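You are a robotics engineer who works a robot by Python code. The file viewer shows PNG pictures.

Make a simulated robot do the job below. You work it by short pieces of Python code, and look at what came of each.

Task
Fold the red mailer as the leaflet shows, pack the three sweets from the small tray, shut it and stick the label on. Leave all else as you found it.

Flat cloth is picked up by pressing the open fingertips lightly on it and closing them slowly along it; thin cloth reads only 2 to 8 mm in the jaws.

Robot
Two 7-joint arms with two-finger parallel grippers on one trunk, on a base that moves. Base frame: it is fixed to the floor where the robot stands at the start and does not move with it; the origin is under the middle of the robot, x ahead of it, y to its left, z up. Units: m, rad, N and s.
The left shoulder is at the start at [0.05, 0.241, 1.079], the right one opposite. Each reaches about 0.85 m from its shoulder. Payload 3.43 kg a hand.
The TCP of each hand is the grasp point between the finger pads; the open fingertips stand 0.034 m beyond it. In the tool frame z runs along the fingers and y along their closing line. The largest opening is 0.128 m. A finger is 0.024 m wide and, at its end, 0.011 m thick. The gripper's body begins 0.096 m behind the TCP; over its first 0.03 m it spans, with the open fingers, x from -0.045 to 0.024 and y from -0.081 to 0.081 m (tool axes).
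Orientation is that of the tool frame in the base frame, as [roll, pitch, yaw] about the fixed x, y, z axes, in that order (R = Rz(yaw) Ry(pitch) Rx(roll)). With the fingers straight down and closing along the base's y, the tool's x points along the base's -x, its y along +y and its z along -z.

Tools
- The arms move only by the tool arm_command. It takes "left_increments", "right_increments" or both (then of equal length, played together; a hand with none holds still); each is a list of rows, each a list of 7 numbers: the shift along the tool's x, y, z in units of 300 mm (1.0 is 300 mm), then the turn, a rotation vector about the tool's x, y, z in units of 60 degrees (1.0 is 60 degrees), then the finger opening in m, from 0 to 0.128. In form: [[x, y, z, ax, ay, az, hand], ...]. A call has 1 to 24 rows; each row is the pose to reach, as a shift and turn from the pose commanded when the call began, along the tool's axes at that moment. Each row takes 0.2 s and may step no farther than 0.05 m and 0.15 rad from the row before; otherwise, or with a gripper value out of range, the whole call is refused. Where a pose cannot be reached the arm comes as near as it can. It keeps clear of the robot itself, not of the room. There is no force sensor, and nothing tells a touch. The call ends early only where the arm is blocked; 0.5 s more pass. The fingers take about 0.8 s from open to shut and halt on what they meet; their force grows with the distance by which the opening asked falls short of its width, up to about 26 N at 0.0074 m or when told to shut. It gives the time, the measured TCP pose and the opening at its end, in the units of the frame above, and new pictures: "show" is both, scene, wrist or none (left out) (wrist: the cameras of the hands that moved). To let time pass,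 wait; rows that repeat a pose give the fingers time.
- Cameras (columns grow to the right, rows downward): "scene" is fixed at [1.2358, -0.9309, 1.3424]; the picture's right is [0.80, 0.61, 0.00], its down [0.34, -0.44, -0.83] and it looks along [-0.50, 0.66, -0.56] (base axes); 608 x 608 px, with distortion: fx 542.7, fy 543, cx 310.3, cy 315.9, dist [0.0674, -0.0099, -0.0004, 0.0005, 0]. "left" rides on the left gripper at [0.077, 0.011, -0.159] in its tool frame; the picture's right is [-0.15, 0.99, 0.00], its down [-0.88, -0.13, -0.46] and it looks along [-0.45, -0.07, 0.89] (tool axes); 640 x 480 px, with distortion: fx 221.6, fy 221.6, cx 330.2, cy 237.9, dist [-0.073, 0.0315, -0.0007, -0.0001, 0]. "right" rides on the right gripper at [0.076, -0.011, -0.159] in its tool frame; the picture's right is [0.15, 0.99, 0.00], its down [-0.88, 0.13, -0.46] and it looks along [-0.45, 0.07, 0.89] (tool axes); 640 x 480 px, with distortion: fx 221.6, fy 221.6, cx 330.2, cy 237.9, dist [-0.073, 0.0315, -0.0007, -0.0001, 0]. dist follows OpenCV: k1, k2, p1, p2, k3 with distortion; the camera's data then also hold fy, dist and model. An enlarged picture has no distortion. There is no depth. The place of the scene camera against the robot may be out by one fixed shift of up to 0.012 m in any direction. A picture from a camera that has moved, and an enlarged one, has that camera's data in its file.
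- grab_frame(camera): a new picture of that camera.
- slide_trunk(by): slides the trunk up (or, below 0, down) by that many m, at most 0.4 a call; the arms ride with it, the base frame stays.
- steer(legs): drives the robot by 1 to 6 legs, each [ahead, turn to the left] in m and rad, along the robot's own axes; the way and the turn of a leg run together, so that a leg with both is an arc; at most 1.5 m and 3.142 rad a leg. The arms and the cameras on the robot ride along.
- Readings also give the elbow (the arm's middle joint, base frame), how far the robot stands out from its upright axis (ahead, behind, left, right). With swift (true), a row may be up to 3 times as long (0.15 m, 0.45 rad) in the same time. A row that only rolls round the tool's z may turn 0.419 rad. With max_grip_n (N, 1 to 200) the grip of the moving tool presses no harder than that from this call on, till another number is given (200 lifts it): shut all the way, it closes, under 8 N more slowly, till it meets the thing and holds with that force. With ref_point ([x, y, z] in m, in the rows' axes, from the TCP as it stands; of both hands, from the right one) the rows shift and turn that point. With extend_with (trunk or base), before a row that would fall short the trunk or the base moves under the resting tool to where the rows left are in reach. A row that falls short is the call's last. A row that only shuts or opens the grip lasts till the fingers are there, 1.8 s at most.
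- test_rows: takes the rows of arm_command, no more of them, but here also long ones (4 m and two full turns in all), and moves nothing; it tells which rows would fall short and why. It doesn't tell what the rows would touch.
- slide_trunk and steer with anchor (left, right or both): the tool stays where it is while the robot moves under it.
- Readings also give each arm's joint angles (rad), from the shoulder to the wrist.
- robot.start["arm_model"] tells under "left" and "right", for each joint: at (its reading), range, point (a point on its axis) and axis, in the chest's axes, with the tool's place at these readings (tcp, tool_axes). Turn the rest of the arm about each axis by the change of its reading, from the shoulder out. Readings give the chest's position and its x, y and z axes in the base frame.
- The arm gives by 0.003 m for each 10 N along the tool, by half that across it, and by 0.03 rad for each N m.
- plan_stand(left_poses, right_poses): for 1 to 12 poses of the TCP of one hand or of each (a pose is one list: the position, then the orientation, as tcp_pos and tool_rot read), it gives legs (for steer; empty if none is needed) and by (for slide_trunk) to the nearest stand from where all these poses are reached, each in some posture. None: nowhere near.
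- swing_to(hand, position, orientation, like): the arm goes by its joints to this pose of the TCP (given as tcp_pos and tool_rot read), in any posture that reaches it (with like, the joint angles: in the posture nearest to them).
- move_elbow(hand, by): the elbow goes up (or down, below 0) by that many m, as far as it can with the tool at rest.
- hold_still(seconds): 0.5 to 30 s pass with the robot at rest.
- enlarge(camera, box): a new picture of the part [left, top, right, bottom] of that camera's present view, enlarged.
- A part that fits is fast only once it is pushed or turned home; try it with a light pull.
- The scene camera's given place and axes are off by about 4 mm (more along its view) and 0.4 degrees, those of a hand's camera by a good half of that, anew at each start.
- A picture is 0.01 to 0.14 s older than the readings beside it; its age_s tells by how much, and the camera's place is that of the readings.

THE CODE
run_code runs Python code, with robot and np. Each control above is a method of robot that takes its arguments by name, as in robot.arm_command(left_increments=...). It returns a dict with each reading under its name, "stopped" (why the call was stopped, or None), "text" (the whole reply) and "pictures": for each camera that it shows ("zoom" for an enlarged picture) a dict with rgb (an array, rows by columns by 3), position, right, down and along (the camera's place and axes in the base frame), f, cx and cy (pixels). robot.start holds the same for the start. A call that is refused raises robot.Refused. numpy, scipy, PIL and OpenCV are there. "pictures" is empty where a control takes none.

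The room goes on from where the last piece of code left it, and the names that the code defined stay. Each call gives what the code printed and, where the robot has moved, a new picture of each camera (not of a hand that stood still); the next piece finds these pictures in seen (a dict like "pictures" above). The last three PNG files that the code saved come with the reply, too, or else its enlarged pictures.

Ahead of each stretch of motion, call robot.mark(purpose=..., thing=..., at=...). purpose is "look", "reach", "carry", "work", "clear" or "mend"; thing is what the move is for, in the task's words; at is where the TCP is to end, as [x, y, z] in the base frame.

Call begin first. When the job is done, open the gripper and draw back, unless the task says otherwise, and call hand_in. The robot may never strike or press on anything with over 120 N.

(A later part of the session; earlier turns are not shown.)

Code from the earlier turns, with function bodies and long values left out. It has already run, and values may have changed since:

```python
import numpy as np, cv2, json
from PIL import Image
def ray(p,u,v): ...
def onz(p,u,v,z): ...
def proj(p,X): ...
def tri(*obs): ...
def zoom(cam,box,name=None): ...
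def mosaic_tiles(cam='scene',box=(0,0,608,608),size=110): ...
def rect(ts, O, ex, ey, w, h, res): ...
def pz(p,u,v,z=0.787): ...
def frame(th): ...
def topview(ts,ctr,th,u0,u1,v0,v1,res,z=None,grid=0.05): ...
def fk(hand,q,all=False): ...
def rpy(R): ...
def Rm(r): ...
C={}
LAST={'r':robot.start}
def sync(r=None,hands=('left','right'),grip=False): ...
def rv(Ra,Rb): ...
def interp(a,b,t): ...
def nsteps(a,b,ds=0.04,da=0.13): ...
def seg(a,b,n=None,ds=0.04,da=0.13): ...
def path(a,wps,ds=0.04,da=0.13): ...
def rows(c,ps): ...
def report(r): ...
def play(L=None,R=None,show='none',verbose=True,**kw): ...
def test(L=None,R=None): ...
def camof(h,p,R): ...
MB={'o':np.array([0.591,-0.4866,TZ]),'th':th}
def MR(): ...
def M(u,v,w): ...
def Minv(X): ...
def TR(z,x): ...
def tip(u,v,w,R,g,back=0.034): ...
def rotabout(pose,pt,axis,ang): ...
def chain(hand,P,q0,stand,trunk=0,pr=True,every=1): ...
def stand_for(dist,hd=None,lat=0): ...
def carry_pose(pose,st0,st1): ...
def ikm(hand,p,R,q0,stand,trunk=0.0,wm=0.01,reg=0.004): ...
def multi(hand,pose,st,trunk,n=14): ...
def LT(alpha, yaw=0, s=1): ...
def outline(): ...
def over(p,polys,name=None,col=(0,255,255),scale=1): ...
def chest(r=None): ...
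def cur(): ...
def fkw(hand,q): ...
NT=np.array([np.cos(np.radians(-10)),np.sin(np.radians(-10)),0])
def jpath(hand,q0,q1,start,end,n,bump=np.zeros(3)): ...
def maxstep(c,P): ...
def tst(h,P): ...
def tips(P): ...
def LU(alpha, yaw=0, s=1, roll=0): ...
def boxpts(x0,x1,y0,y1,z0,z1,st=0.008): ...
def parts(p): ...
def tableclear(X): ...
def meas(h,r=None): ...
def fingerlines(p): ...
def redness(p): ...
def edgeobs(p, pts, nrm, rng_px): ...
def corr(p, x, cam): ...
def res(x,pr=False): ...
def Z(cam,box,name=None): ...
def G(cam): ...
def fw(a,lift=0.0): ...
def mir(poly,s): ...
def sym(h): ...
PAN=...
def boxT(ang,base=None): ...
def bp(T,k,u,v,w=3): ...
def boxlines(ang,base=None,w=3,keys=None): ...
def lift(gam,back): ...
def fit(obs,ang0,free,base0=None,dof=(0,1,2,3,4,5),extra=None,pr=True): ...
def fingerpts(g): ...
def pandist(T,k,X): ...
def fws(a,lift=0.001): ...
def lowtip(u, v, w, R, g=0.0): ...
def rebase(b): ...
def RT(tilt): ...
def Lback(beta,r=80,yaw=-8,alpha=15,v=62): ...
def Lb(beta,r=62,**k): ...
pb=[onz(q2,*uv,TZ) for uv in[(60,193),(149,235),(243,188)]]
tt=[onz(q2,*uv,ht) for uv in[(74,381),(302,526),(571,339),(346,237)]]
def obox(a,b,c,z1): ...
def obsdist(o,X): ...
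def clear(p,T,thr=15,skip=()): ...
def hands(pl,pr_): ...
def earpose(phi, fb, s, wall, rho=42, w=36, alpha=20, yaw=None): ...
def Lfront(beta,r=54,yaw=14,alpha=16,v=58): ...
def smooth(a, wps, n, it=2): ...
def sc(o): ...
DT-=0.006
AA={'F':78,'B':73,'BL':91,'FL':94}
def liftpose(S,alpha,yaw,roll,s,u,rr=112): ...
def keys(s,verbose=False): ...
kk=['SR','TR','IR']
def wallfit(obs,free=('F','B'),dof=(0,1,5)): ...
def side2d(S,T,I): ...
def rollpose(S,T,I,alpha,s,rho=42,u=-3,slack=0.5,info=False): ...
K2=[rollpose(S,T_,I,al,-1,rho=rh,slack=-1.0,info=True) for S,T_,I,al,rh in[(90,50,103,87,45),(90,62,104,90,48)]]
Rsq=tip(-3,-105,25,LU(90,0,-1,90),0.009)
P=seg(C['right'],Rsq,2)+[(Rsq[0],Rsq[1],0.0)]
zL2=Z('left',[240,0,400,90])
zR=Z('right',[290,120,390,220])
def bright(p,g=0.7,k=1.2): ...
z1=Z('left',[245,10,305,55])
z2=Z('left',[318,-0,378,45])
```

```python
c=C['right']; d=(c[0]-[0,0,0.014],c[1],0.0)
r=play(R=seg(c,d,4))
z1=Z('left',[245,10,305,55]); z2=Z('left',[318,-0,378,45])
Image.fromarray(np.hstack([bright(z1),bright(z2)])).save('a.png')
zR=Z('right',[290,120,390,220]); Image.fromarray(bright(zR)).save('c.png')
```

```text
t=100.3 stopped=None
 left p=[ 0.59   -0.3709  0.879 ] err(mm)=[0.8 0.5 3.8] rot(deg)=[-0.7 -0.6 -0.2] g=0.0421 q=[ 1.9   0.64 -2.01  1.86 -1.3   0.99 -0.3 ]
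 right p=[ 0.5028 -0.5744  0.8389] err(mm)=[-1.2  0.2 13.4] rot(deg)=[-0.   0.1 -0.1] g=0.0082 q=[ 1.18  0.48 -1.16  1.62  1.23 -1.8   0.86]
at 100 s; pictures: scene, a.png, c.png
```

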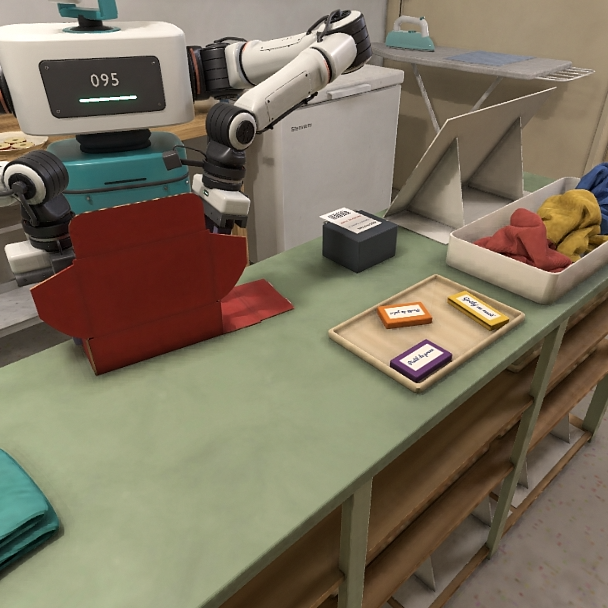

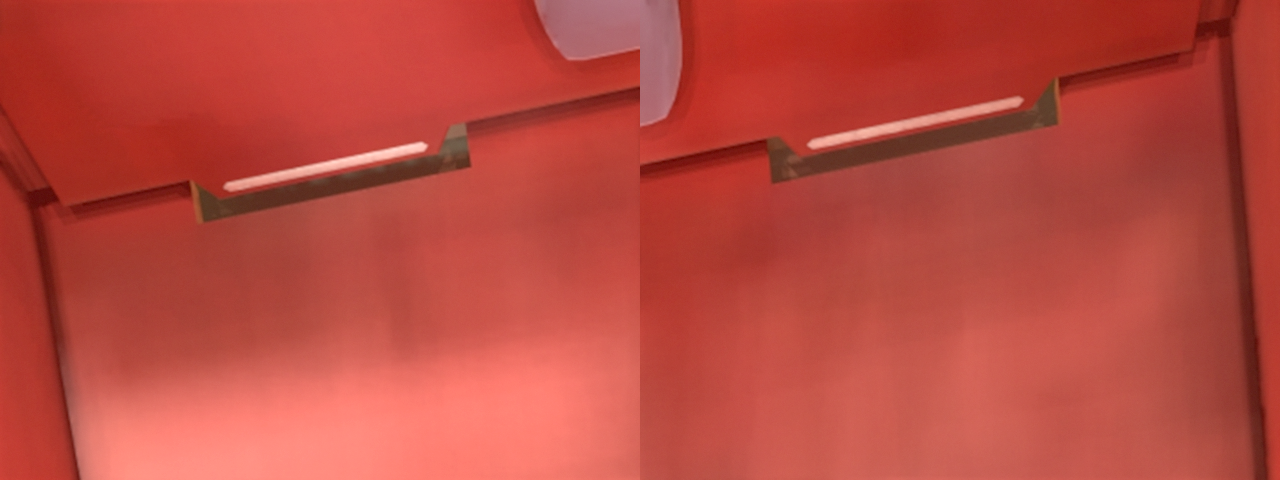

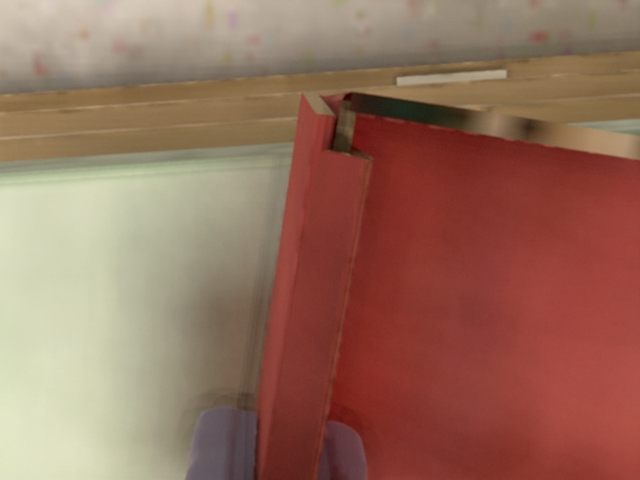

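```python
c=C['right']
r=play(R=[(c[0],c[1],0.0042),(c[0],c[1],0.0042),(c[0]-[0,0,0.001],c[1],0.0075),(c[0]-[0,0,0.002],c[1],0.0075)])
z1=Z('left',[245,10,305,55]); z2=Z('left',[318,-0,378,45])
Image.fromarray(np.hstack([bright(z1),bright(z2)])).save('a.png')
zR=Z('right',[290,120,390,220]); Image.fromarray(bright(zR)).save('c.png')
```

```text
t=101.4 stopped=None
 left p=[ 0.5902 -0.3711  0.879 ] err(mm)=[1.  0.3 3.8] rot(deg)=[-0.5 -0.4 -0.2] g=0.0426 q=[ 1.9   0.64 -2.01  1.86 -1.3   1.   -0.3 ]
 right p=[ 0.5038 -0.5747  0.8274] err(mm)=[-0.2 -0.1  3.9] rot(deg)=[-0.   0.1 -0.1] g=0.0089 q=[ 1.17  0.48 -1.17  1.61  1.22 -1.78  0.86]
at 101 s; pictures: scene, right, a.png, c.png
```

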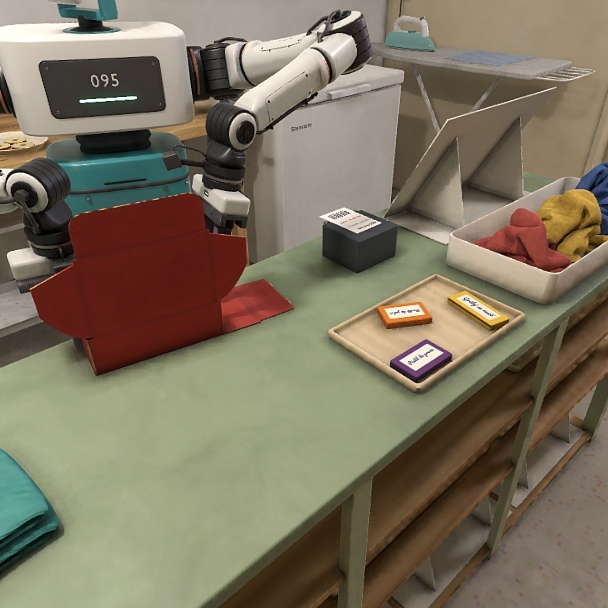

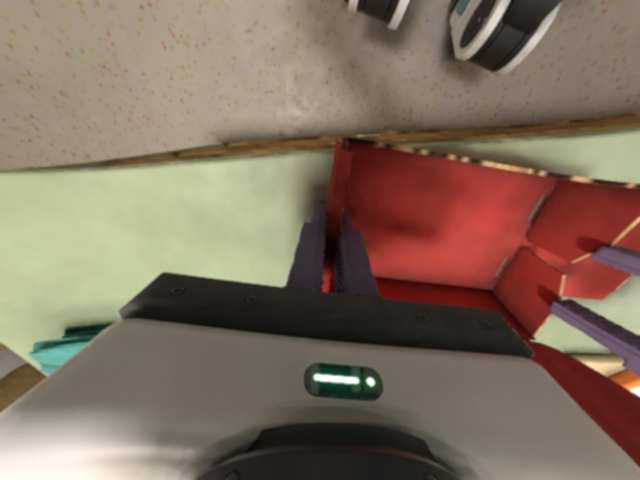

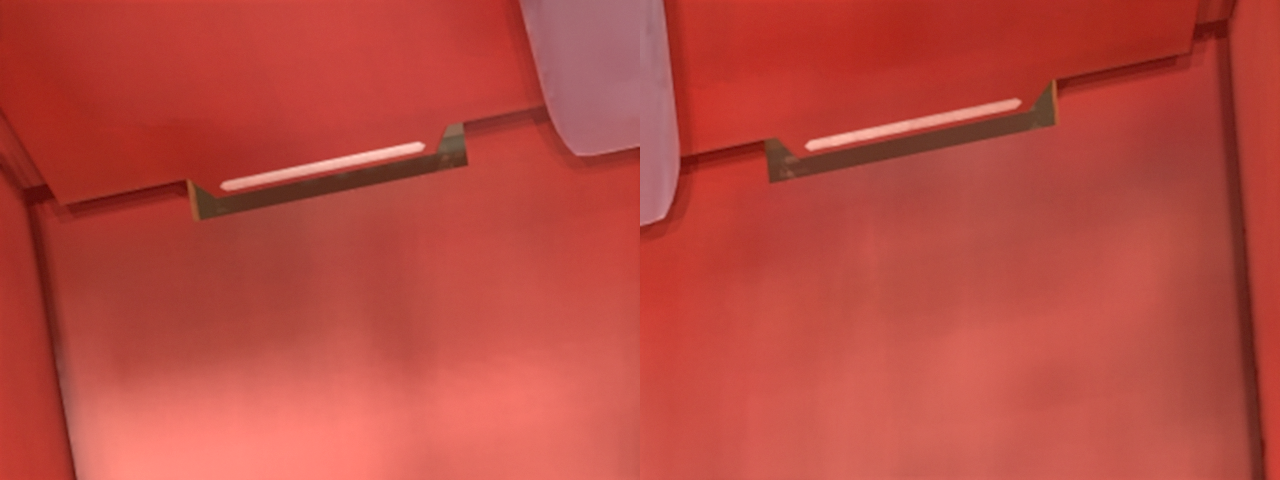

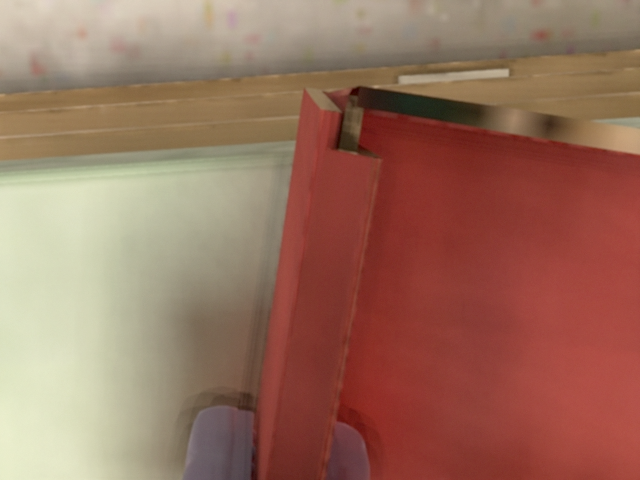

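```python
AA.update(SR=90,TR=66,IR=114); Tc=boxT(AA)
def edgepose(u,v,w,R):
    # closed fingers; lowest end edge (rounded) at (u,v,w)
    off=R@np.array([-0.0112,0,0.0325]); return (M(u,v,w)-off,R,0.0)
Rl=LU(21,0)
Lt=edgepose(-42,-104.5,83,Rl)
c=C['left']
PL=smooth(c,[(c[0]+[0,0,0.03],c[1],0.04),tip(-40,70,100,LU(62,0),0.0),tip(-42,-60,102,LU(30,0),0.0),Lt],11)
mRt=meas('right')
print(tips(PL),maxstep(c,PL),tst('left',PL)); print([clear(p,Tc,14) for p in PL],[hands(p,mRt) for p in PL],tips([mRt]))
```

```text
[(-3, 102, 88), (-21, 87, 96), (-32, 69, 98), (-37, 49, 99), (-40, 28, 100), (-41, 7, 100), (-41, -14, 100), (-42, -35, 100), (-42, -58, 100), (-42, -82, 98), (-42, -110, 93)] (np.float64(0.0279), np.float64(0.091)) every row is in reach
[{}, {}, {}, {}, {}, {}, {}, {}, {}, {}, {'finger-SR': 11, 'finger-TR': 7, 'finger-IR': 8}] [111, 108, 91, 73, 56, 40, 27, 16, 7, 4, 4] [(-3, -105, 13)]
at 101 s; pictures: scene
```

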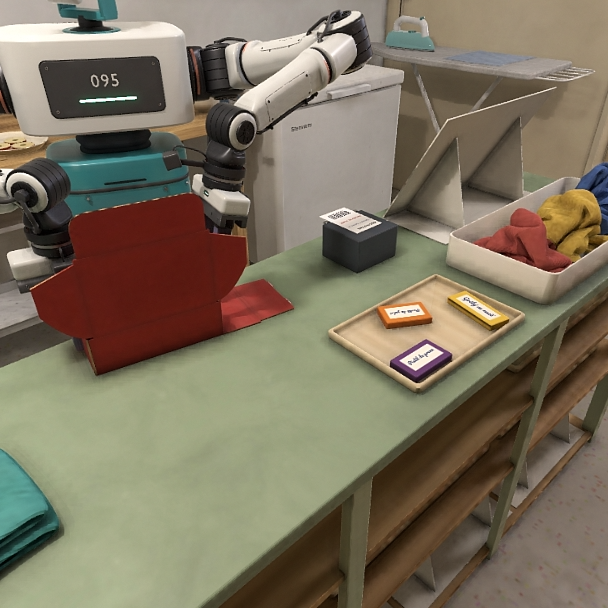

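```python
Rl=LU(19,12)
Lt=edgepose(-48,-104.5,83,Rl)
PL=smooth(c,[(c[0]+[0,0,0.03],c[1],0.04),tip(-48,70,98,LU(58,6),0.0),tip(-52,-55,98,LU(24,12),0.0),Lt],11)
print(tst('left',PL+[edgepose(-48,-104.5,66,Rl)])); print([clear(p,Tc,14) for p in PL],[hands(p,mRt) for p in PL],clear(edgepose(-48,-104.5,72,Rl),Tc,14))
robot.mark(purpose='work',thing='red mailer right inner wall',at=edgepose(-48,-104.5,72,Rl)[0].tolist())
r=play(L=PL)
z1=Z('left',[240,150,400,270]); Image.fromarray(over({**z1,'rgb':bright(z1)},boxlines(AA,keys=['IR','TR'],w=0))).save('a.png')
zR=Z('right',[290,110,410,230]); Image.fromarray(bright(zR)).save('c.png')
```

```text
every row is in reach
[{}, {}, {}, {}, {}, {}, {}, {}, {}, {}, {'finger-SR': 11, 'finger-TR': 7, 'finger-IR': 8}] [112, 111, 98, 83, 67, 53, 40, 31, 25, 22, 20] {'finger-F': 12, 'finger-FR': 4, 'finger-SR': 1, 'finger-TR': -1, 'finger-IR': -1, 'body-F': 13}
t=104.2 stopped=None
 left p=[ 0.4684 -0.53    0.8847] err(mm)=[1.5 0.9 0. ] rot(deg)=[ 0.  -0.  -0.4] g=0.0001 q=[ 1.01  0.58 -1.48  2.01 -2.63  0.39  0.58]
 right p=[ 0.5059 -0.5759  0.8257] err(mm)=[ 1.9 -1.3  2.2] rot(deg)=[-0.   0.1 -0.1] g=0.0088 q=[ 1.17  0.48 -1.18  1.61  1.22 -1.77  0.86]
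at 104 s; pictures: scene, left, a.png, c.png
```

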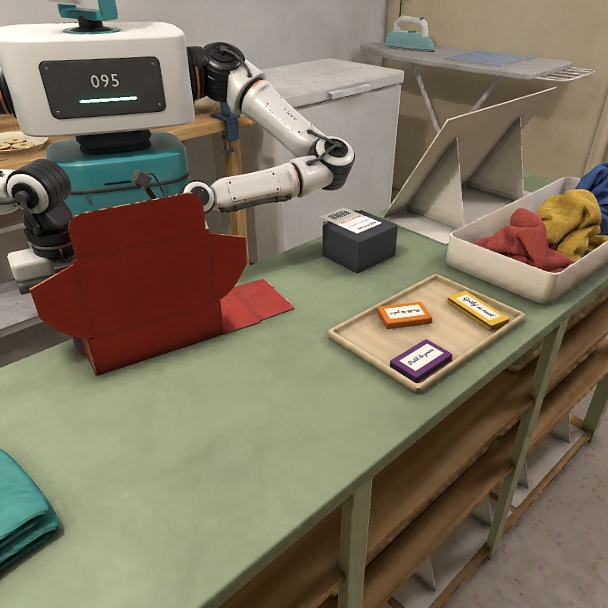

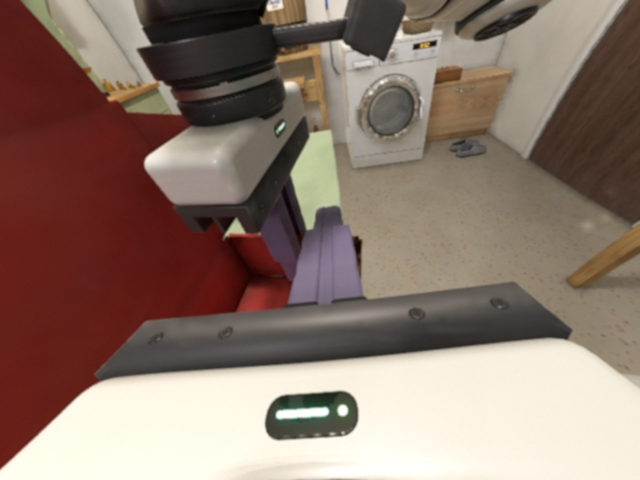

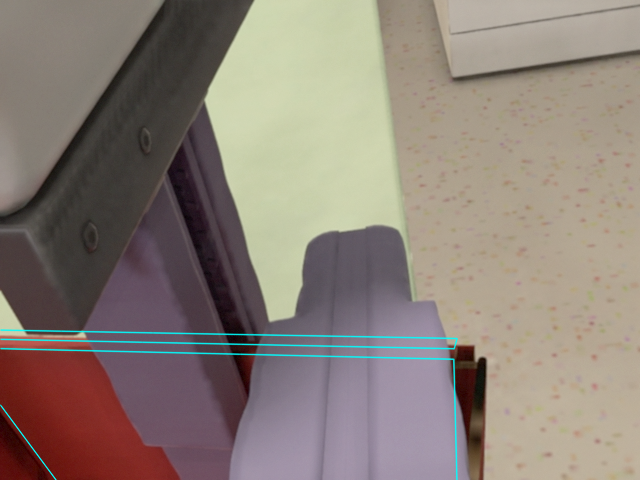

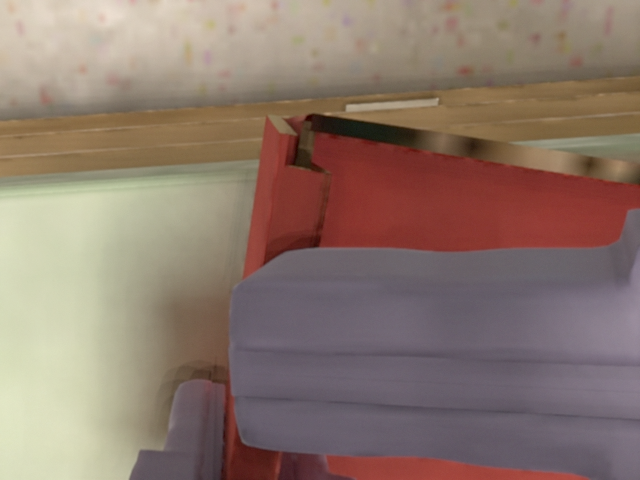

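```python
La=edgepose(-48,-101.8,77,Rl); Lb2=edgepose(-48,-101.8,66.5,Rl)
r=play(L=[La]+seg(La,Lb2,3))
mL=meas('left'); print('edge at',Minv(mL[0]+mL[1]@np.array([-0.0112,0,0.0325])))
z1=Z('left',[215,215,320,310]); Image.fromarray(over({**z1,'rgb':bright(z1)},boxlines({**AA,'TR':90,'IR':90},keys=['IR','TR'],w=0))).save('a.png')
zR=Z('right',[290,110,410,230]); Image.fromarray(bright(zR)).save('c.png')
zS=Z('scene',[60,310,130,380]); Image.fromarray(bright(zS,0.6)).save('b.png')
```

```text
t=105.2 stopped=None
 left p=[ 0.4686 -0.53    0.8755] err(mm)=[ 0.7 -1.7  7.3] rot(deg)=[-1.3 -0.1 -0.6] g=0.0001 q=[ 0.9   0.58 -1.39  1.99 -2.56  0.38  0.41]
 right p=[ 0.505  -0.5762  0.827 ] err(mm)=[ 1.  -1.6  3.5] rot(deg)=[-0.3  0.2 -0.2] g=0.0092 q=[ 1.17  0.48 -1.18  1.61  1.22 -1.77  0.86]
edge at [ -46.8556 -103.6013   74.454 ]
at 105 s; pictures: scene, left, a.png, c.png, b.png
```

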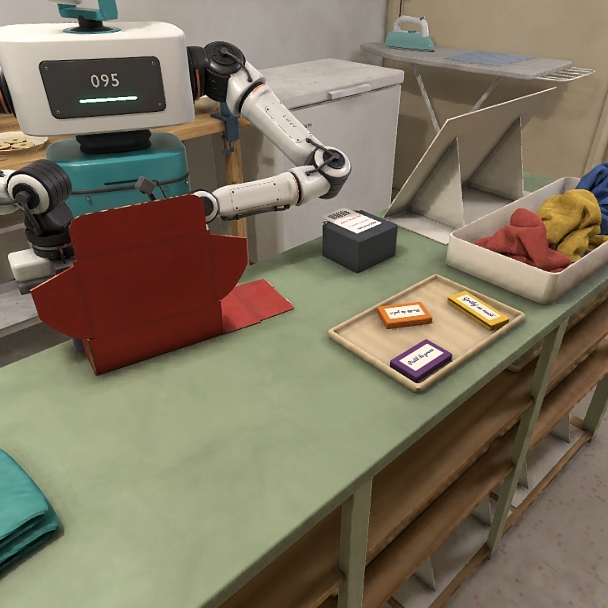

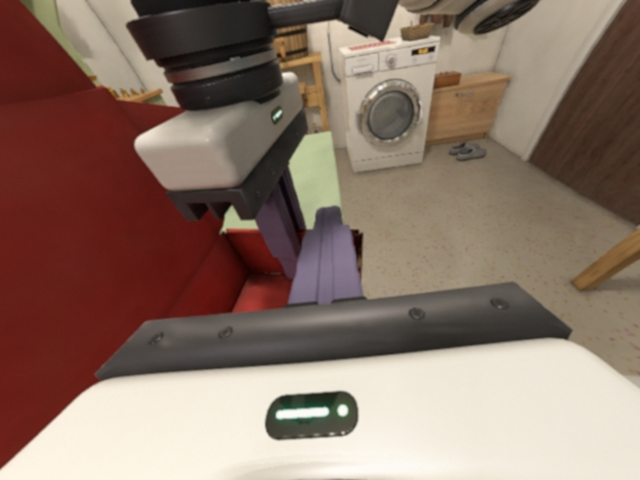

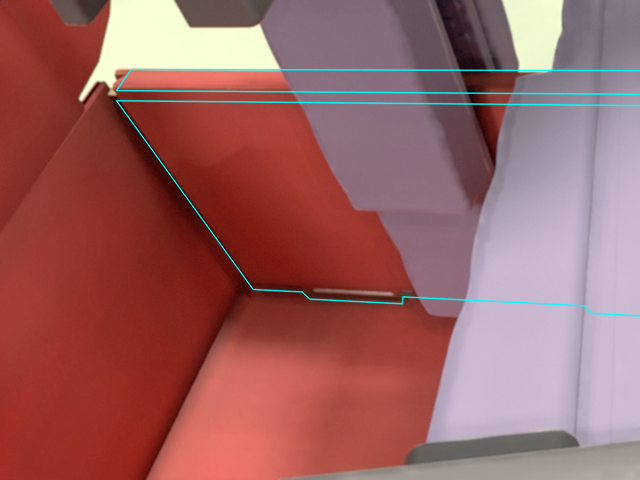

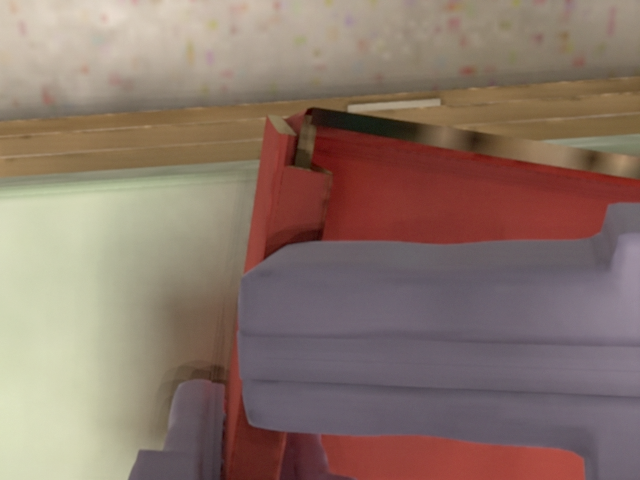

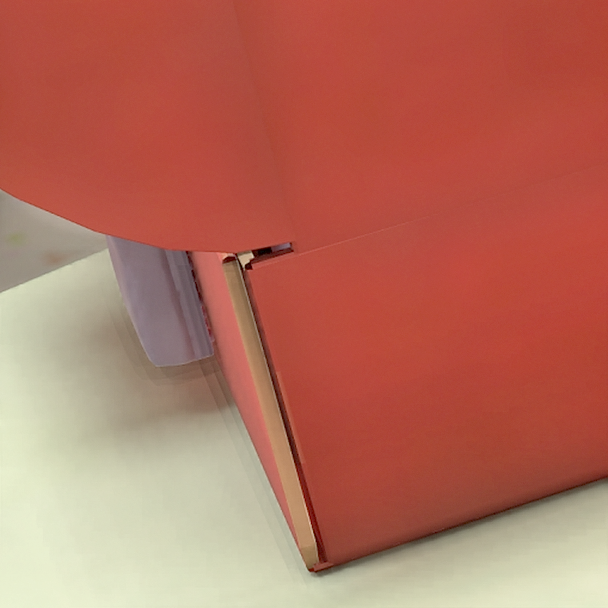

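```python
z1=Z('left',[248,256,298,290]); a=bright(z1,0.55,1.1)
b=over({**z1,'rgb':a},boxlines({**AA,'TR':90,'IR':90},keys=['IR'],w=0)+[[M(u,v,3) for u,v in[(22,-100),(51,-100),(51,-104.5),(22,-104.5),(22,-100)]]])
Image.fromarray(np.hstack([a,b])).save('a.png'); print(Minv(z1['position']))
z2=Z('left',[215,215,265,252]); Image.fromarray(bright(z2,0.6,1.1)).save('b.png')
```

```text
[-88.8834  41.21   213.6635]
at 105 s; pictures: a.png, b.png
```

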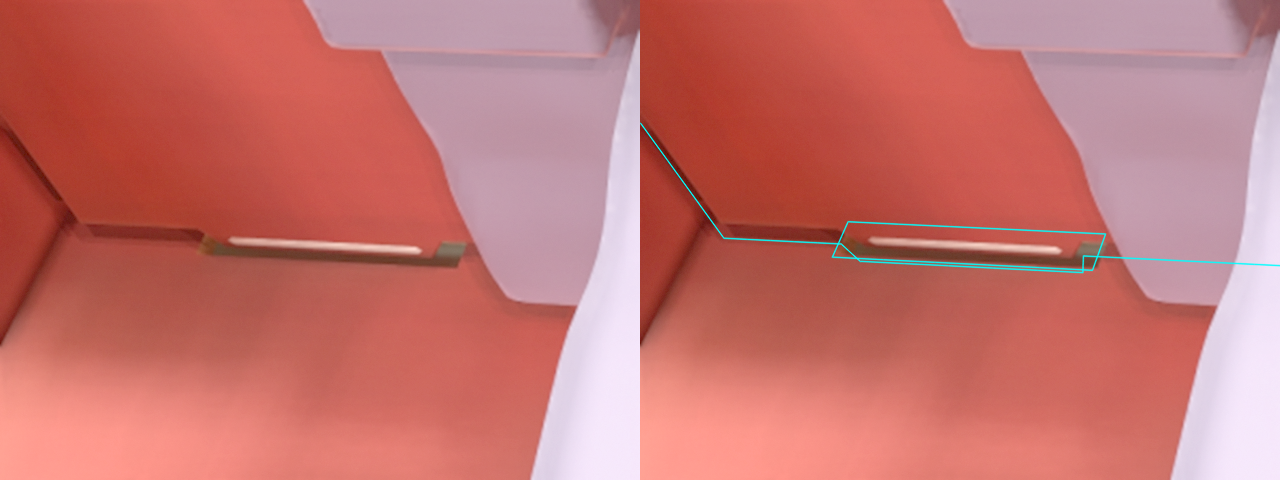

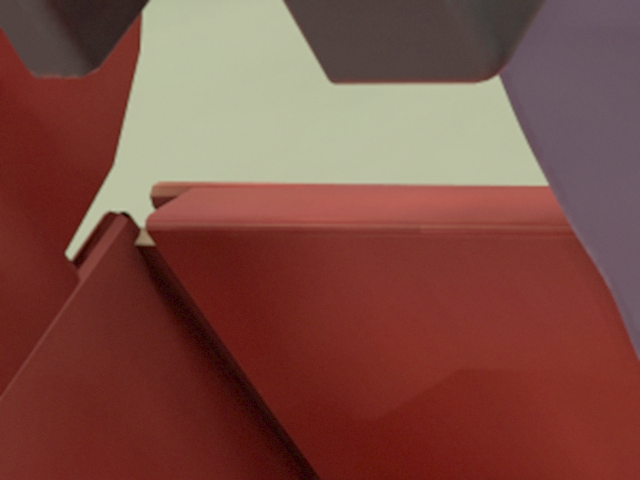

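```python
def ledge(): m=meas('left'); return Minv(m[0]+m[1]@np.array([-0.0112,0,0.0325]))
Lb3=edgepose(-48,-100.5,61.5,Rl)
r=play(L=seg(C['left'],Lb3,2)); print('edge at',ledge())
z1=Z('left',[248,256,298,290]); a=bright(z1,0.55,1.1)
z2=Z('left',[215,215,265,252]); Image.fromarray(np.hstack([a,bright(z2,0.6,1.1)])).save('a.png')
```

```text
t=106.0 stopped=None
 left p=[ 0.4691 -0.5285  0.8749] err(mm)=[ 0.7 -1.4 11.7] rot(deg)=[-2.  -0.3 -0.4] g=0.0001 q=[ 0.88  0.58 -1.39  1.98 -2.57  0.36  0.4 ]
 right p=[ 0.5049 -0.5751  0.8248] err(mm)=[ 0.9 -0.5  1.3] rot(deg)=[-0.3  0.2 -0.2] g=0.0094 q=[ 1.17  0.48 -1.18  1.61  1.22 -1.77  0.86]
edge at [ -46.7152 -102.1863   74.135 ]
at 106 s; pictures: scene, a.png
```

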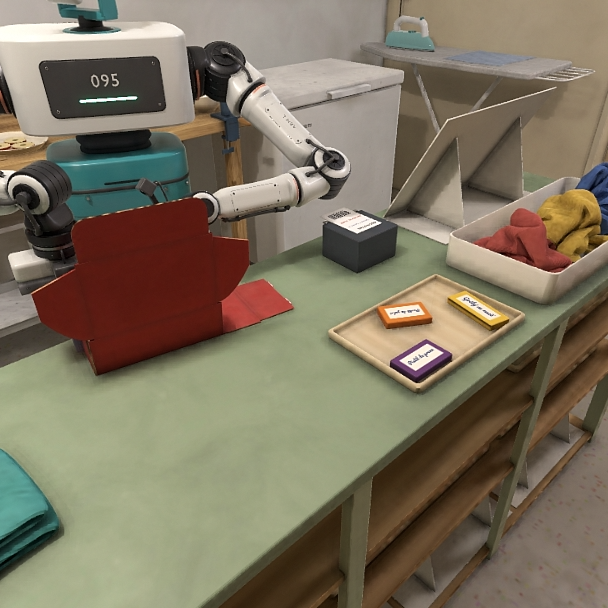

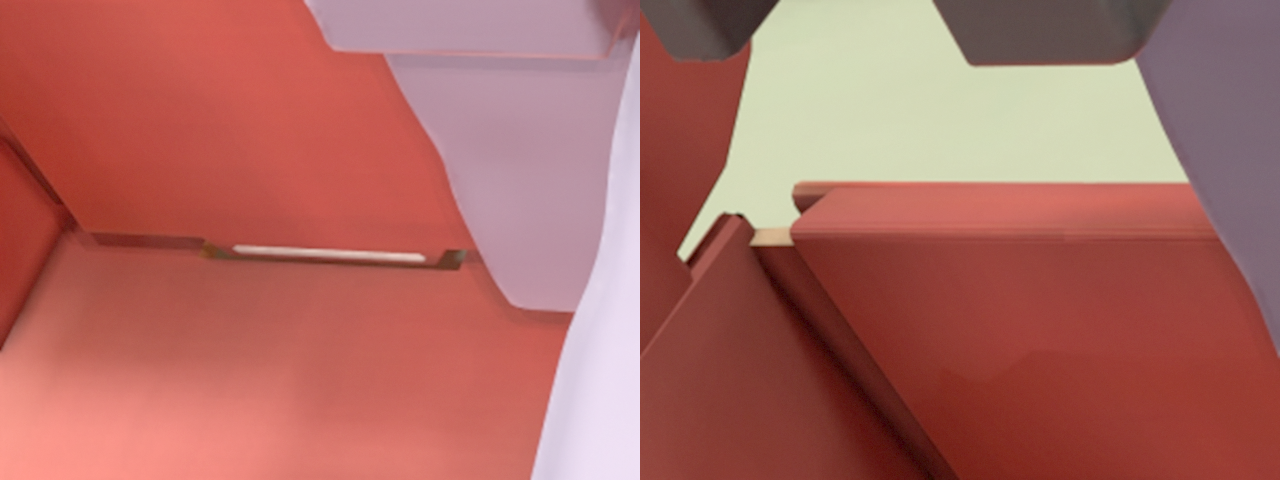

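```python
Lb4=edgepose(-48,-100,56.5,Rl)
r=play(L=seg(C['left'],Lb4,2)+[Lb4]); print('edge at',ledge())
z1=Z('left',[248,256,298,290]); a=bright(z1,0.55,1.1)
z2=Z('left',[215,215,265,252]); Image.fromarray(np.hstack([a,bright(z2,0.6,1.1)])).save('a.png')
zR=Z('right',[290,110,410,230]); Image.fromarray(bright(zR)).save('c.png')
```

```text
t=106.9 stopped=None
 left p=[ 0.4688 -0.529   0.8738] err(mm)=[ 0.2 -2.3 15.6] rot(deg)=[-2.8 -0.2 -0.7] g=0.0001 q=[ 0.85  0.57 -1.36  1.98 -2.54  0.35  0.35]
 right p=[ 0.5048 -0.5751  0.8244] err(mm)=[ 0.8 -0.5  0.9] rot(deg)=[-0.3  0.2 -0.3] g=0.0094 q=[ 1.17  0.48 -1.18  1.61  1.22 -1.77  0.86]
edge at [ -46.8409 -103.0571   73.4278]
at 107 s; pictures: scene, a.png, c.png
```

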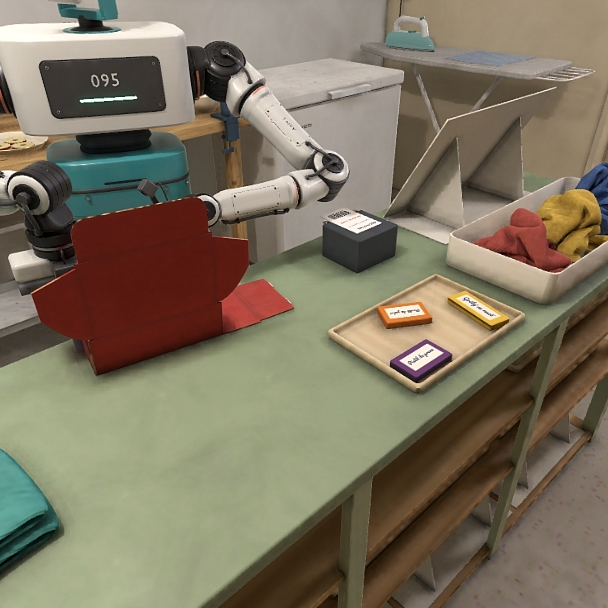

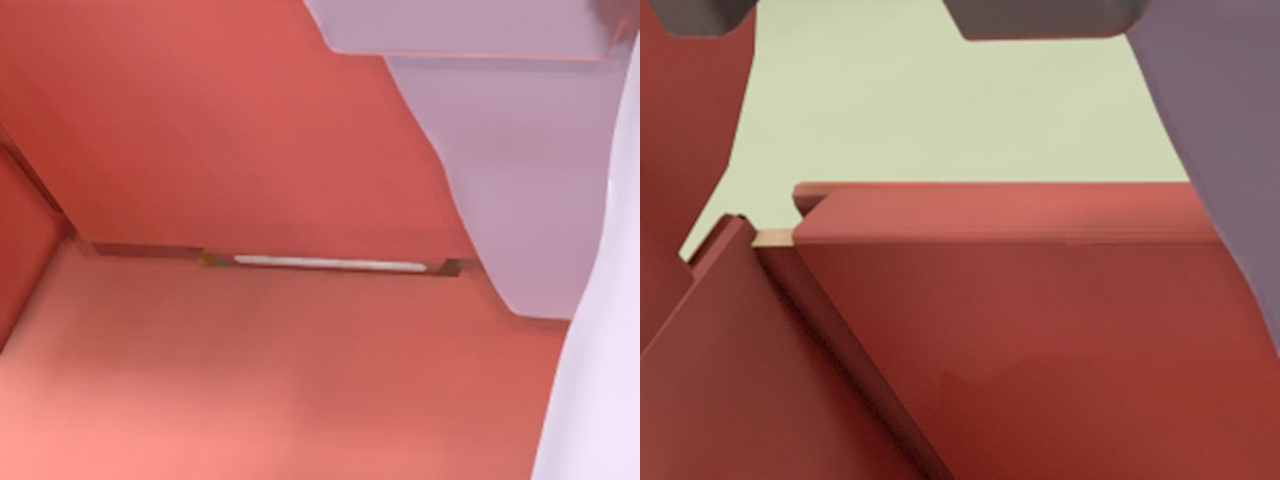

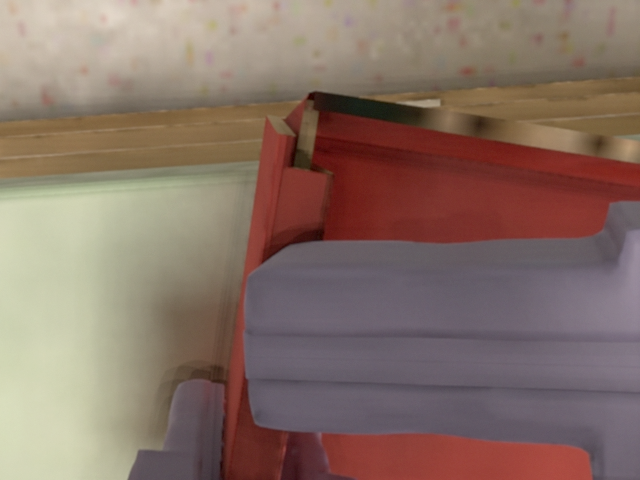

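```python
r=robot.hold_still(seconds=2.0); LAST['r']=r; report(r); print('edge at',ledge())
z1=Z('left',[248,256,298,290]); a=bright(z1,0.55,1.1)
z2=Z('left',[215,215,265,252]); Image.fromarray(np.hstack([a,bright(z2,0.6,1.1)])).save('a.png')
```

```text
t=109.3 stopped=None
 left p=[ 0.4688 -0.5289  0.8736] err(mm)=[ 0.2 -2.2 15.4] rot(deg)=[-2.7 -0.2 -0.6] g=0.0001 q=[ 0.84  0.57 -1.35  1.98 -2.54  0.35  0.35]
 right p=[ 0.5047 -0.575   0.8243] err(mm)=[ 0.7 -0.4  0.8] rot(deg)=[-0.3  0.2 -0.3] g=0.0093 q=[ 1.17  0.48 -1.18  1.61  1.22 -1.77  0.86]
edge at [ -46.858  -102.9395   73.1994]
at 109 s; pictures: scene, a.png
```

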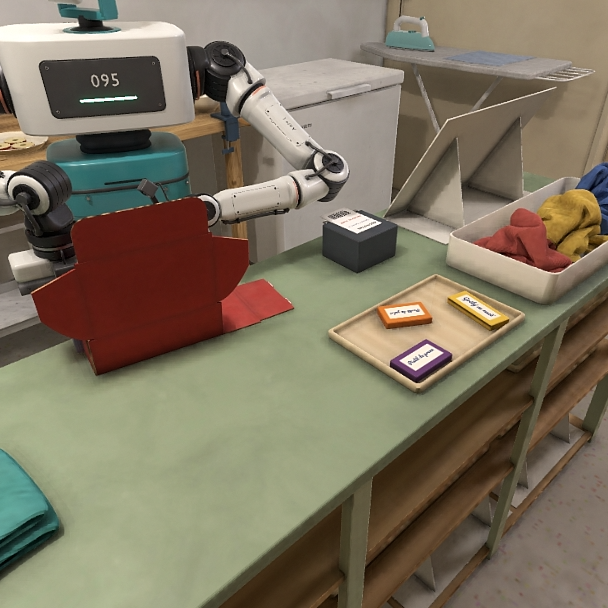

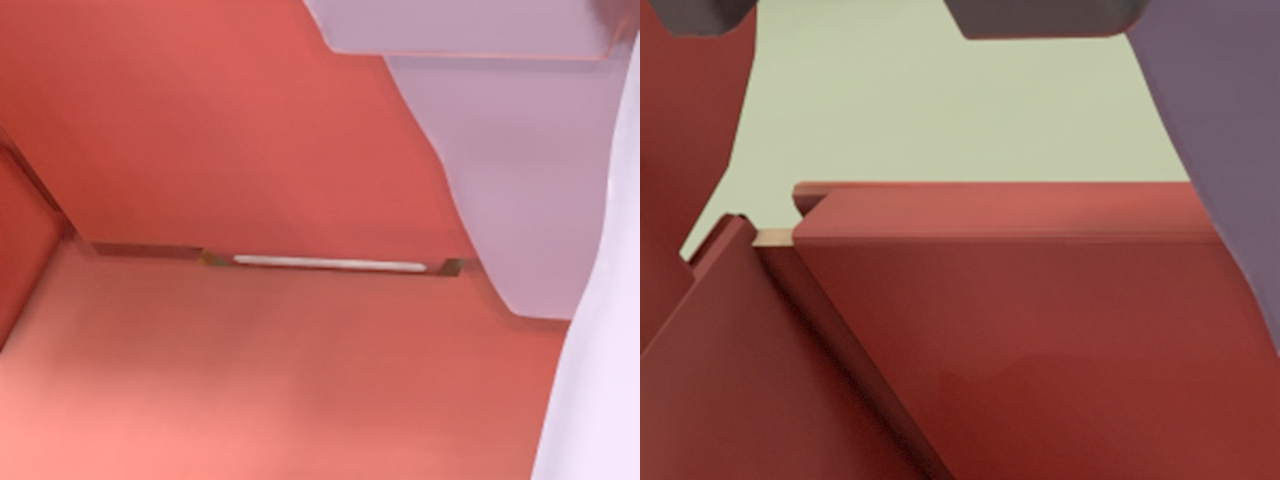

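```python
mR=meas('right'); Rg=(C['right'][0]+[0,0,0.001],C['right'][1],0.0135)
Lup=edgepose(-48,-101.5,82,Rl)
r=play(R=[Rg,Rg],verbose=False)
r=play(L=seg(C['left'],Lup,4)); print('edge at',ledge())
z1=Z('left',[245,258,295,292]); a=bright(z1,0.55,1.1)
z2=Z('left',[215,215,265,252]); Image.fromarray(np.hstack([a,bright(z2,0.6,1.1)])).save('a.png')
zR=Z('right',[290,110,410,260]); Image.fromarray(bright(zR)).save('c.png')
```

```text
t=111.2 stopped=None
 left p=[ 0.4685 -0.5282  0.8838] err(mm)=[ 0.4 -0.1  0.1] rot(deg)=[ 0.1 -0.  -0.4] g=0.0001 q=[ 0.89  0.57 -1.35  2.01 -2.49  0.44  0.36]
 right p=[ 0.5044 -0.5735  0.8242] err(mm)=[ 0.4  1.1 -0.3] rot(deg)=[ 0.2  0.4 -0.2] g=0.0133 q=[ 1.17  0.48 -1.18  1.61  1.22 -1.77  0.86]
edge at [ -47.7108 -101.473    82.0972]
at 111 s; pictures: scene, right, left, a.png, c.png
```

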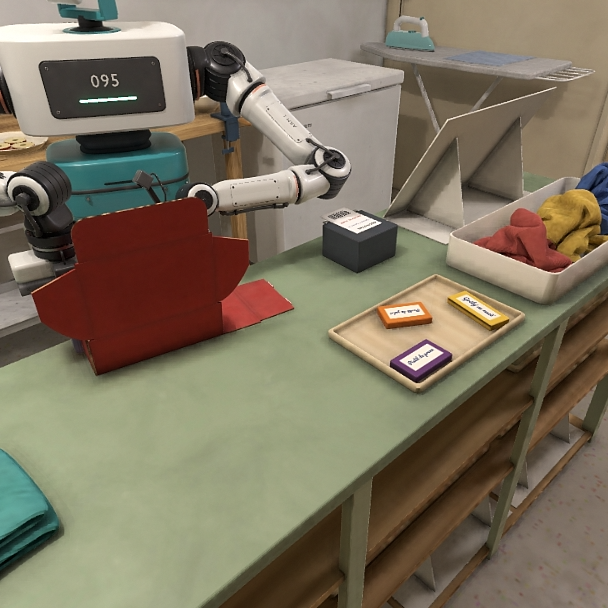

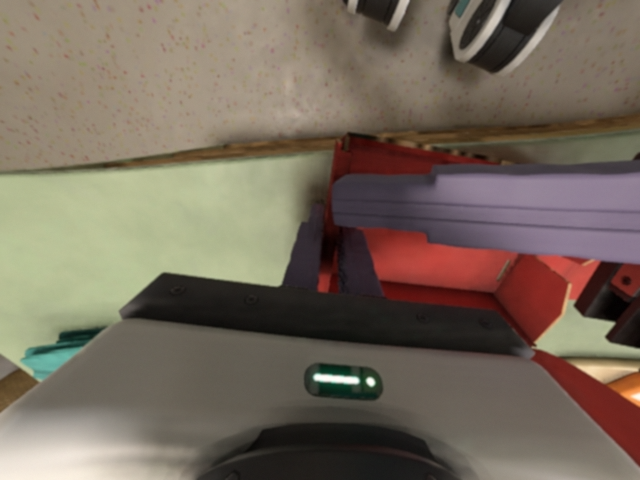

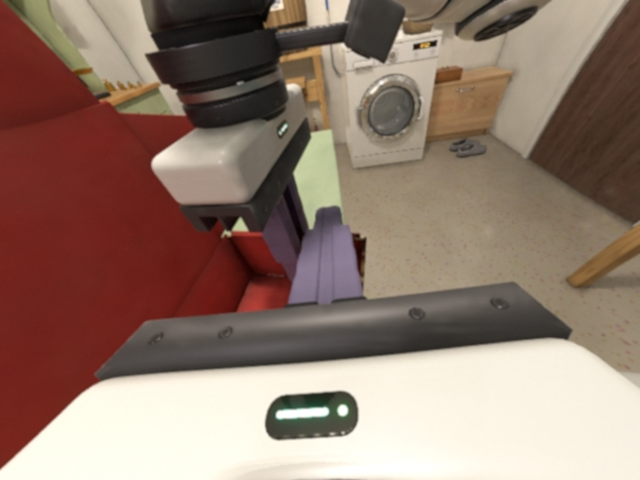

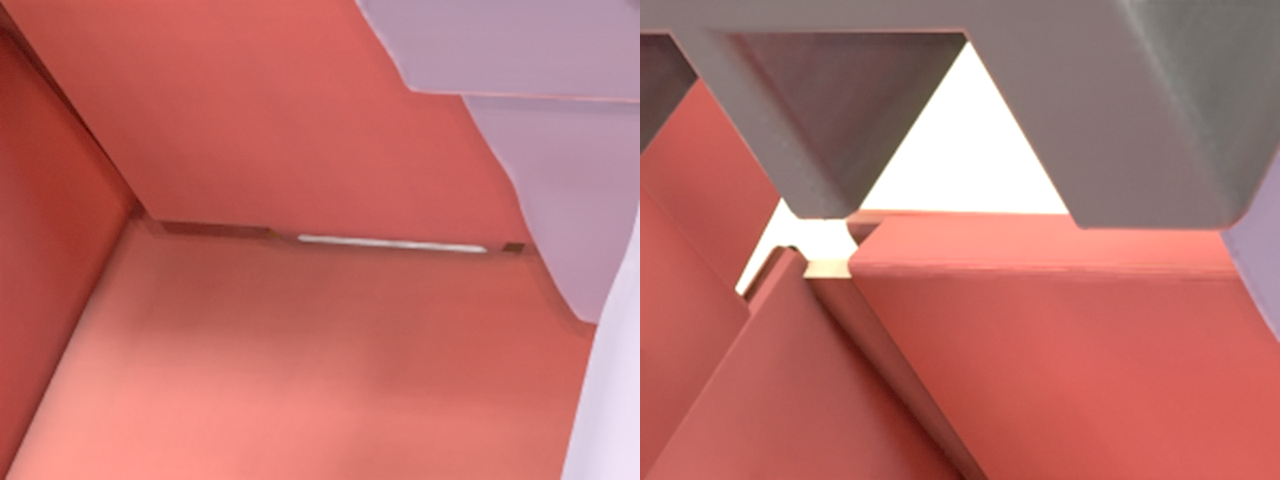

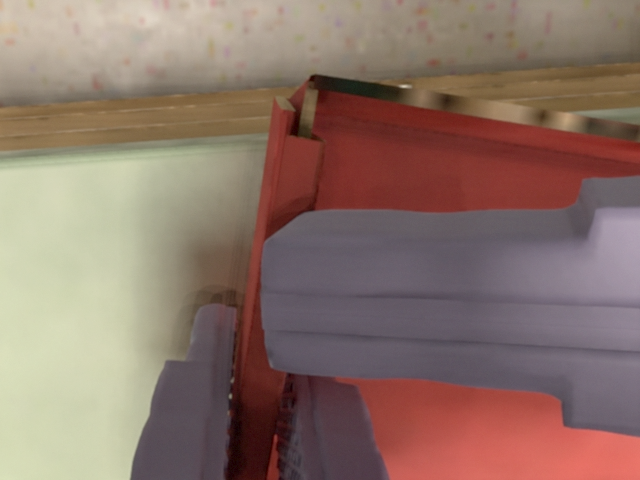

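```python
AA.update(F=83.5,B=84,SR=90,TR=86,IR=94,FR=90,BR=90,FL=89,BL=88); Told=boxT(AA); base_old=(MR(),MB['o'].copy()); MBold=dict(MB)
Rc=tip(-3,-105.3,13,LU(90,0,-1,90),0.0)
print(tips([meas('right')]),np.degrees(rv(Rc[1],meas('right')[1])))
shift=NT*0.028-MR()[:,1]*0.022
def moved(p,t,tilt,lift):
    q=rotabout(p,base_old[1]+base_old[0]@np.array([0,-0.1105,0]),base_old[0][:,0],tilt); return (q[0]+shift*t+[0,0,lift],q[1],p[2])
def movedT(t,tilt,lift,A=None):
    q=moved((base_old[1],base_old[0],0),t,tilt,lift); return boxT(A or AA,(q[1],q[0]))
MB['o']=base_old[1]+shift
print([(v,round((DT-NT@M(0,v,0))/(NT@MR()[:,0])*1000,1)) for v in(-109,0)],np.round([Minv(p) for p in pb]),np.round(Minv(tt[0])))
Lpre=tip(-20,275,24,LU(36,14),0.0); Lin=tip(-12,218,23,LU(33,12,1,6),0.0)
c=C['left']
PL=smooth(c,[tip(-70,-40,112,LU(26,12),0),tip(-60,170,125,LU(36,14),0),tip(-30,292,90,LU(38,14),0),Lpre],15)
PR=[moved(Rc,t,10*t,0.003*min(1,3*t)) for t in np.linspace(0,1,7)[1:]]
PRf=[Rc]*9+PR
print(tips(PL),maxstep(c,PL),tst('left',PL+[Lin]),tst('right',PR))
for i,p in enumerate(PL):
    t=max(0,i-8)/6; print(clear(p,movedT(t,10*t,0.003*min(1,3*t)),18),end=' ')
print(clear(Lin,movedT(1,10,0.003),18))
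PA=[liftpose(S,al,yw,ro,1,u) for S,al,yw,ro,u in zip(np.linspace(20,72,10),np.linspace(33,26,10),np.linspace(11,1,10),np.linspace(13,84,10),[-10,-8,-6,-4,-3,-3,-3,-3,-3,-3])]
KL=[rollpose(S,T_,I,al,1,rho=rh,info=True) for S,T_,I,al,rh in[(76,18,10,24,36),(85,26,14,27,40),(89,38,24,41,42),(89.5,50,35,55,42),(89.5,58,47,66,42),(90,66,59,75,43),(90,74,71,83,44),(90,80,82,89,46)]]
print(tst('left',PL[2::4]+[Lpre,Lin]+PA+KL)); print([clear(p,boxT(AA),14,skip=('SL','TL','IL','FL','BL')) for p in PA+KL])
```

```text
[(-3, -104, 10)] [-0.0349  0.4583  0.2381]
[(-109, np.float64(-84.4)), (0, np.float64(-107.0))] [[-114.  425.    0.]
 [ -14.  448.    0.]
 [ -39.  566.    0.]] [145. 272.  15.]
[(-72, -63, 103), (-70, -34, 109), (-68, -4, 113), (-67, 25, 116), (-65, 55, 118), (-64, 85, 120), (-62, 115, 120), (-59, 145, 120), (-56, 174, 118), (-51, 203, 114), (-45, 232, 107), (-38, 259, 97), (-30, 281, 80), (-24, 282, 52), (-20, 275, 24)] (np.float64(0.0295), np.float64(0.066)) every row is in reach every row is in reach
{} {} {} {} {} {} {} {} {} {} {} {} {} {} {'finger-table': 15, 'body-printer': 11, 'body-label': 17} {'finger-table': 13, 'finger-IL': 7}
Traceback (most recent call last):
  File "code94", line 21, in <module>
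    PA=[liftpose(S,al,yw,ro,1,u) for S,al,yw,ro,u in zip(np.linspace(20,72,10),np.linspace(33,26,10),np.linspace(11,1,10),np.linspace(13,84,10),[-10,-8,-6,-4,-3,-3,-3,-3,-3,-3])]
        ~~~~~~~~^^^^^^^^^^^^^^^^
  File "code70", line 16, in liftpose
    H0,d0,n0,_,_,_=side2d(S,0); c=H0+rr*d0+(3+12)*n0
                   ~~~~~~^^^^^
TypeError: side2d() missing 1 required positional argument: 'I'
at 111 s; pictures: scene
```

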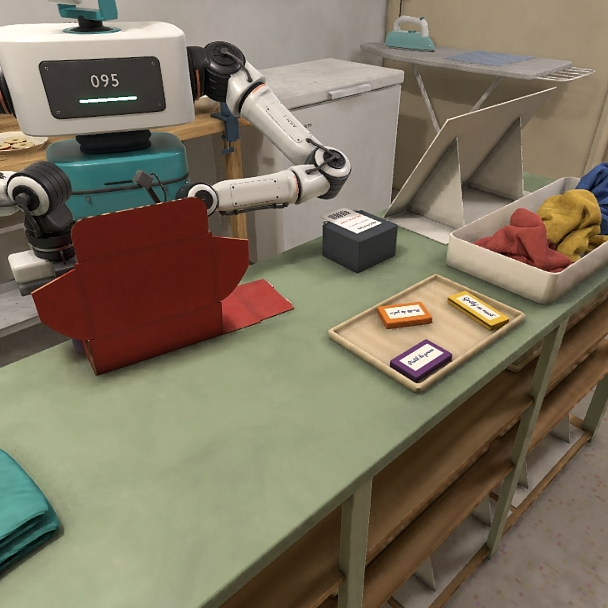

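```python
MBnew=dict(MB); MB.update(MBold)
print(PAN)
ps=Z('scene',[40,270,300,530])
over(ps,boxlines(AA),'a.png')
pr_=G('right'); pl_=G('left')
Image.fromarray(np.vstack([cv2.resize(bright(pr_)['rgb'] if isinstance(bright(pr_),dict) else bright(pr_),None,fx=1.5,fy=1.5)])).save('b.png')
Image.fromarray(G('scene')['rgb']).save('c.png')
```

```text
{'base': (None, None, None, [(-70.5, 109), (70.5, 109), (70.5, -109), (-70.5, -109)]), 'F': ('base', (-70.5, 0), (0, 1, 0), [(-70.5, 105.5), (-138.5, 105.5), (-138.5, -105.5), (-70.5, -105.5)]), 'B': ('base', (70.5, 0), (0, -1, 0), [(70.5, 105.5), (138.5, 105.5), (138.5, -105.5), (70.5, -105.5)]), 'D': ('B', (138.5, 0), (0, -1, 0), [(138.5, 98), (273.5, 98), (273.5, -98), (138.5, -98)]), 'K': ('D', (273.5, 0), (0, -1, 0), [(273.5, 93), (318, 93), (328, 89), (334, 81), (336.5, 72), (336.5, -72), (334, -81), (328, -89), (318, -93), (273.5, -93)]), 'FL': ('F', (0, 105.5), (1, 0, 0), [(-72, 105.5), (-73, 166), (-76, 170), (-121, 170), (-134, 145), (-136.5, 105.5)]), 'BL': ('B', (0, 105.5), (1, 0, 0), [(72, 105.5), (73, 166), (76, 170), (121, 170), (134, 145), (136.5, 105.5)]), 'SL': ('base', (0, 109), (1, 0, 0), [(-70.5, 109), (-70.5, 178.5), (70.5, 178.5), (70.5, 109)]), 'TL': ('SL', (0, 178.5), (1, 0, 0), [(-66.5, 178.5), (-66.5, 185), (66.5, 185), (66.5, 178.5)]), 'IL': ('TL', (0, 185), (1, 0, 0), [(-66.5, 185), (-63.5, 252), (-50, 252), (-49, 255), (-24, 255), (-23, 252), (23, 252), (24, 255), (49, 255), (50, 252), (63.5, 252), (66.5, 185)]), 'DL': ('D', (0, 98), (1, 0, 0), [(141, 98), (142, 106), (147, 118), (157, 130), (170, 141), (198, 157.5), (246, 157.5), (268, 98)]), 'FR': ('F', (0, -105.5), (-1, 0, 0), [(-72, -105.5), (-73, -166), (-76, -170), (-121, -170), (-134, -145), (-136.5, -105.5)]), 'BR': ('B', (0, -105.5), (-1,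 0, 0), [(72, -105.5), (73, -166), (76, -170), (121, -170), (134, -145), (136.5, -105.5)]), 'SR': ('base', (0, -109), (-1, 0, 0), [(-70.5, -109), (-70.5, -178.5), (70.5, -178.5), (70.5, -109)]), 'TR': ('SR', (0, -178.5), (-1, 0, 0), [(-66.5, -178.5), (-66.5, -185), (66.5, -185), (66.5, -178.5)]), 'IR': ('TR', (0, -185), (-1, 0, 0), [(-66.5, -185), (-63.5, -252), (-50, -252), (-49, -255), (-24, -255), (-23, -252), (23, -252), (24, -255), (49, -255), (50, -252), (63.5, -252), (66.5, -185)]), 'DR': ('D', (0, -98), (-1, 0, 0), [(141, -98), (142, -106), (147, -118), (157, -130), (170, -141), (198, -157.5), (246, -157.5), (268, -98)])}
at 111 s; pictures: a.png, b.png, c.png
```

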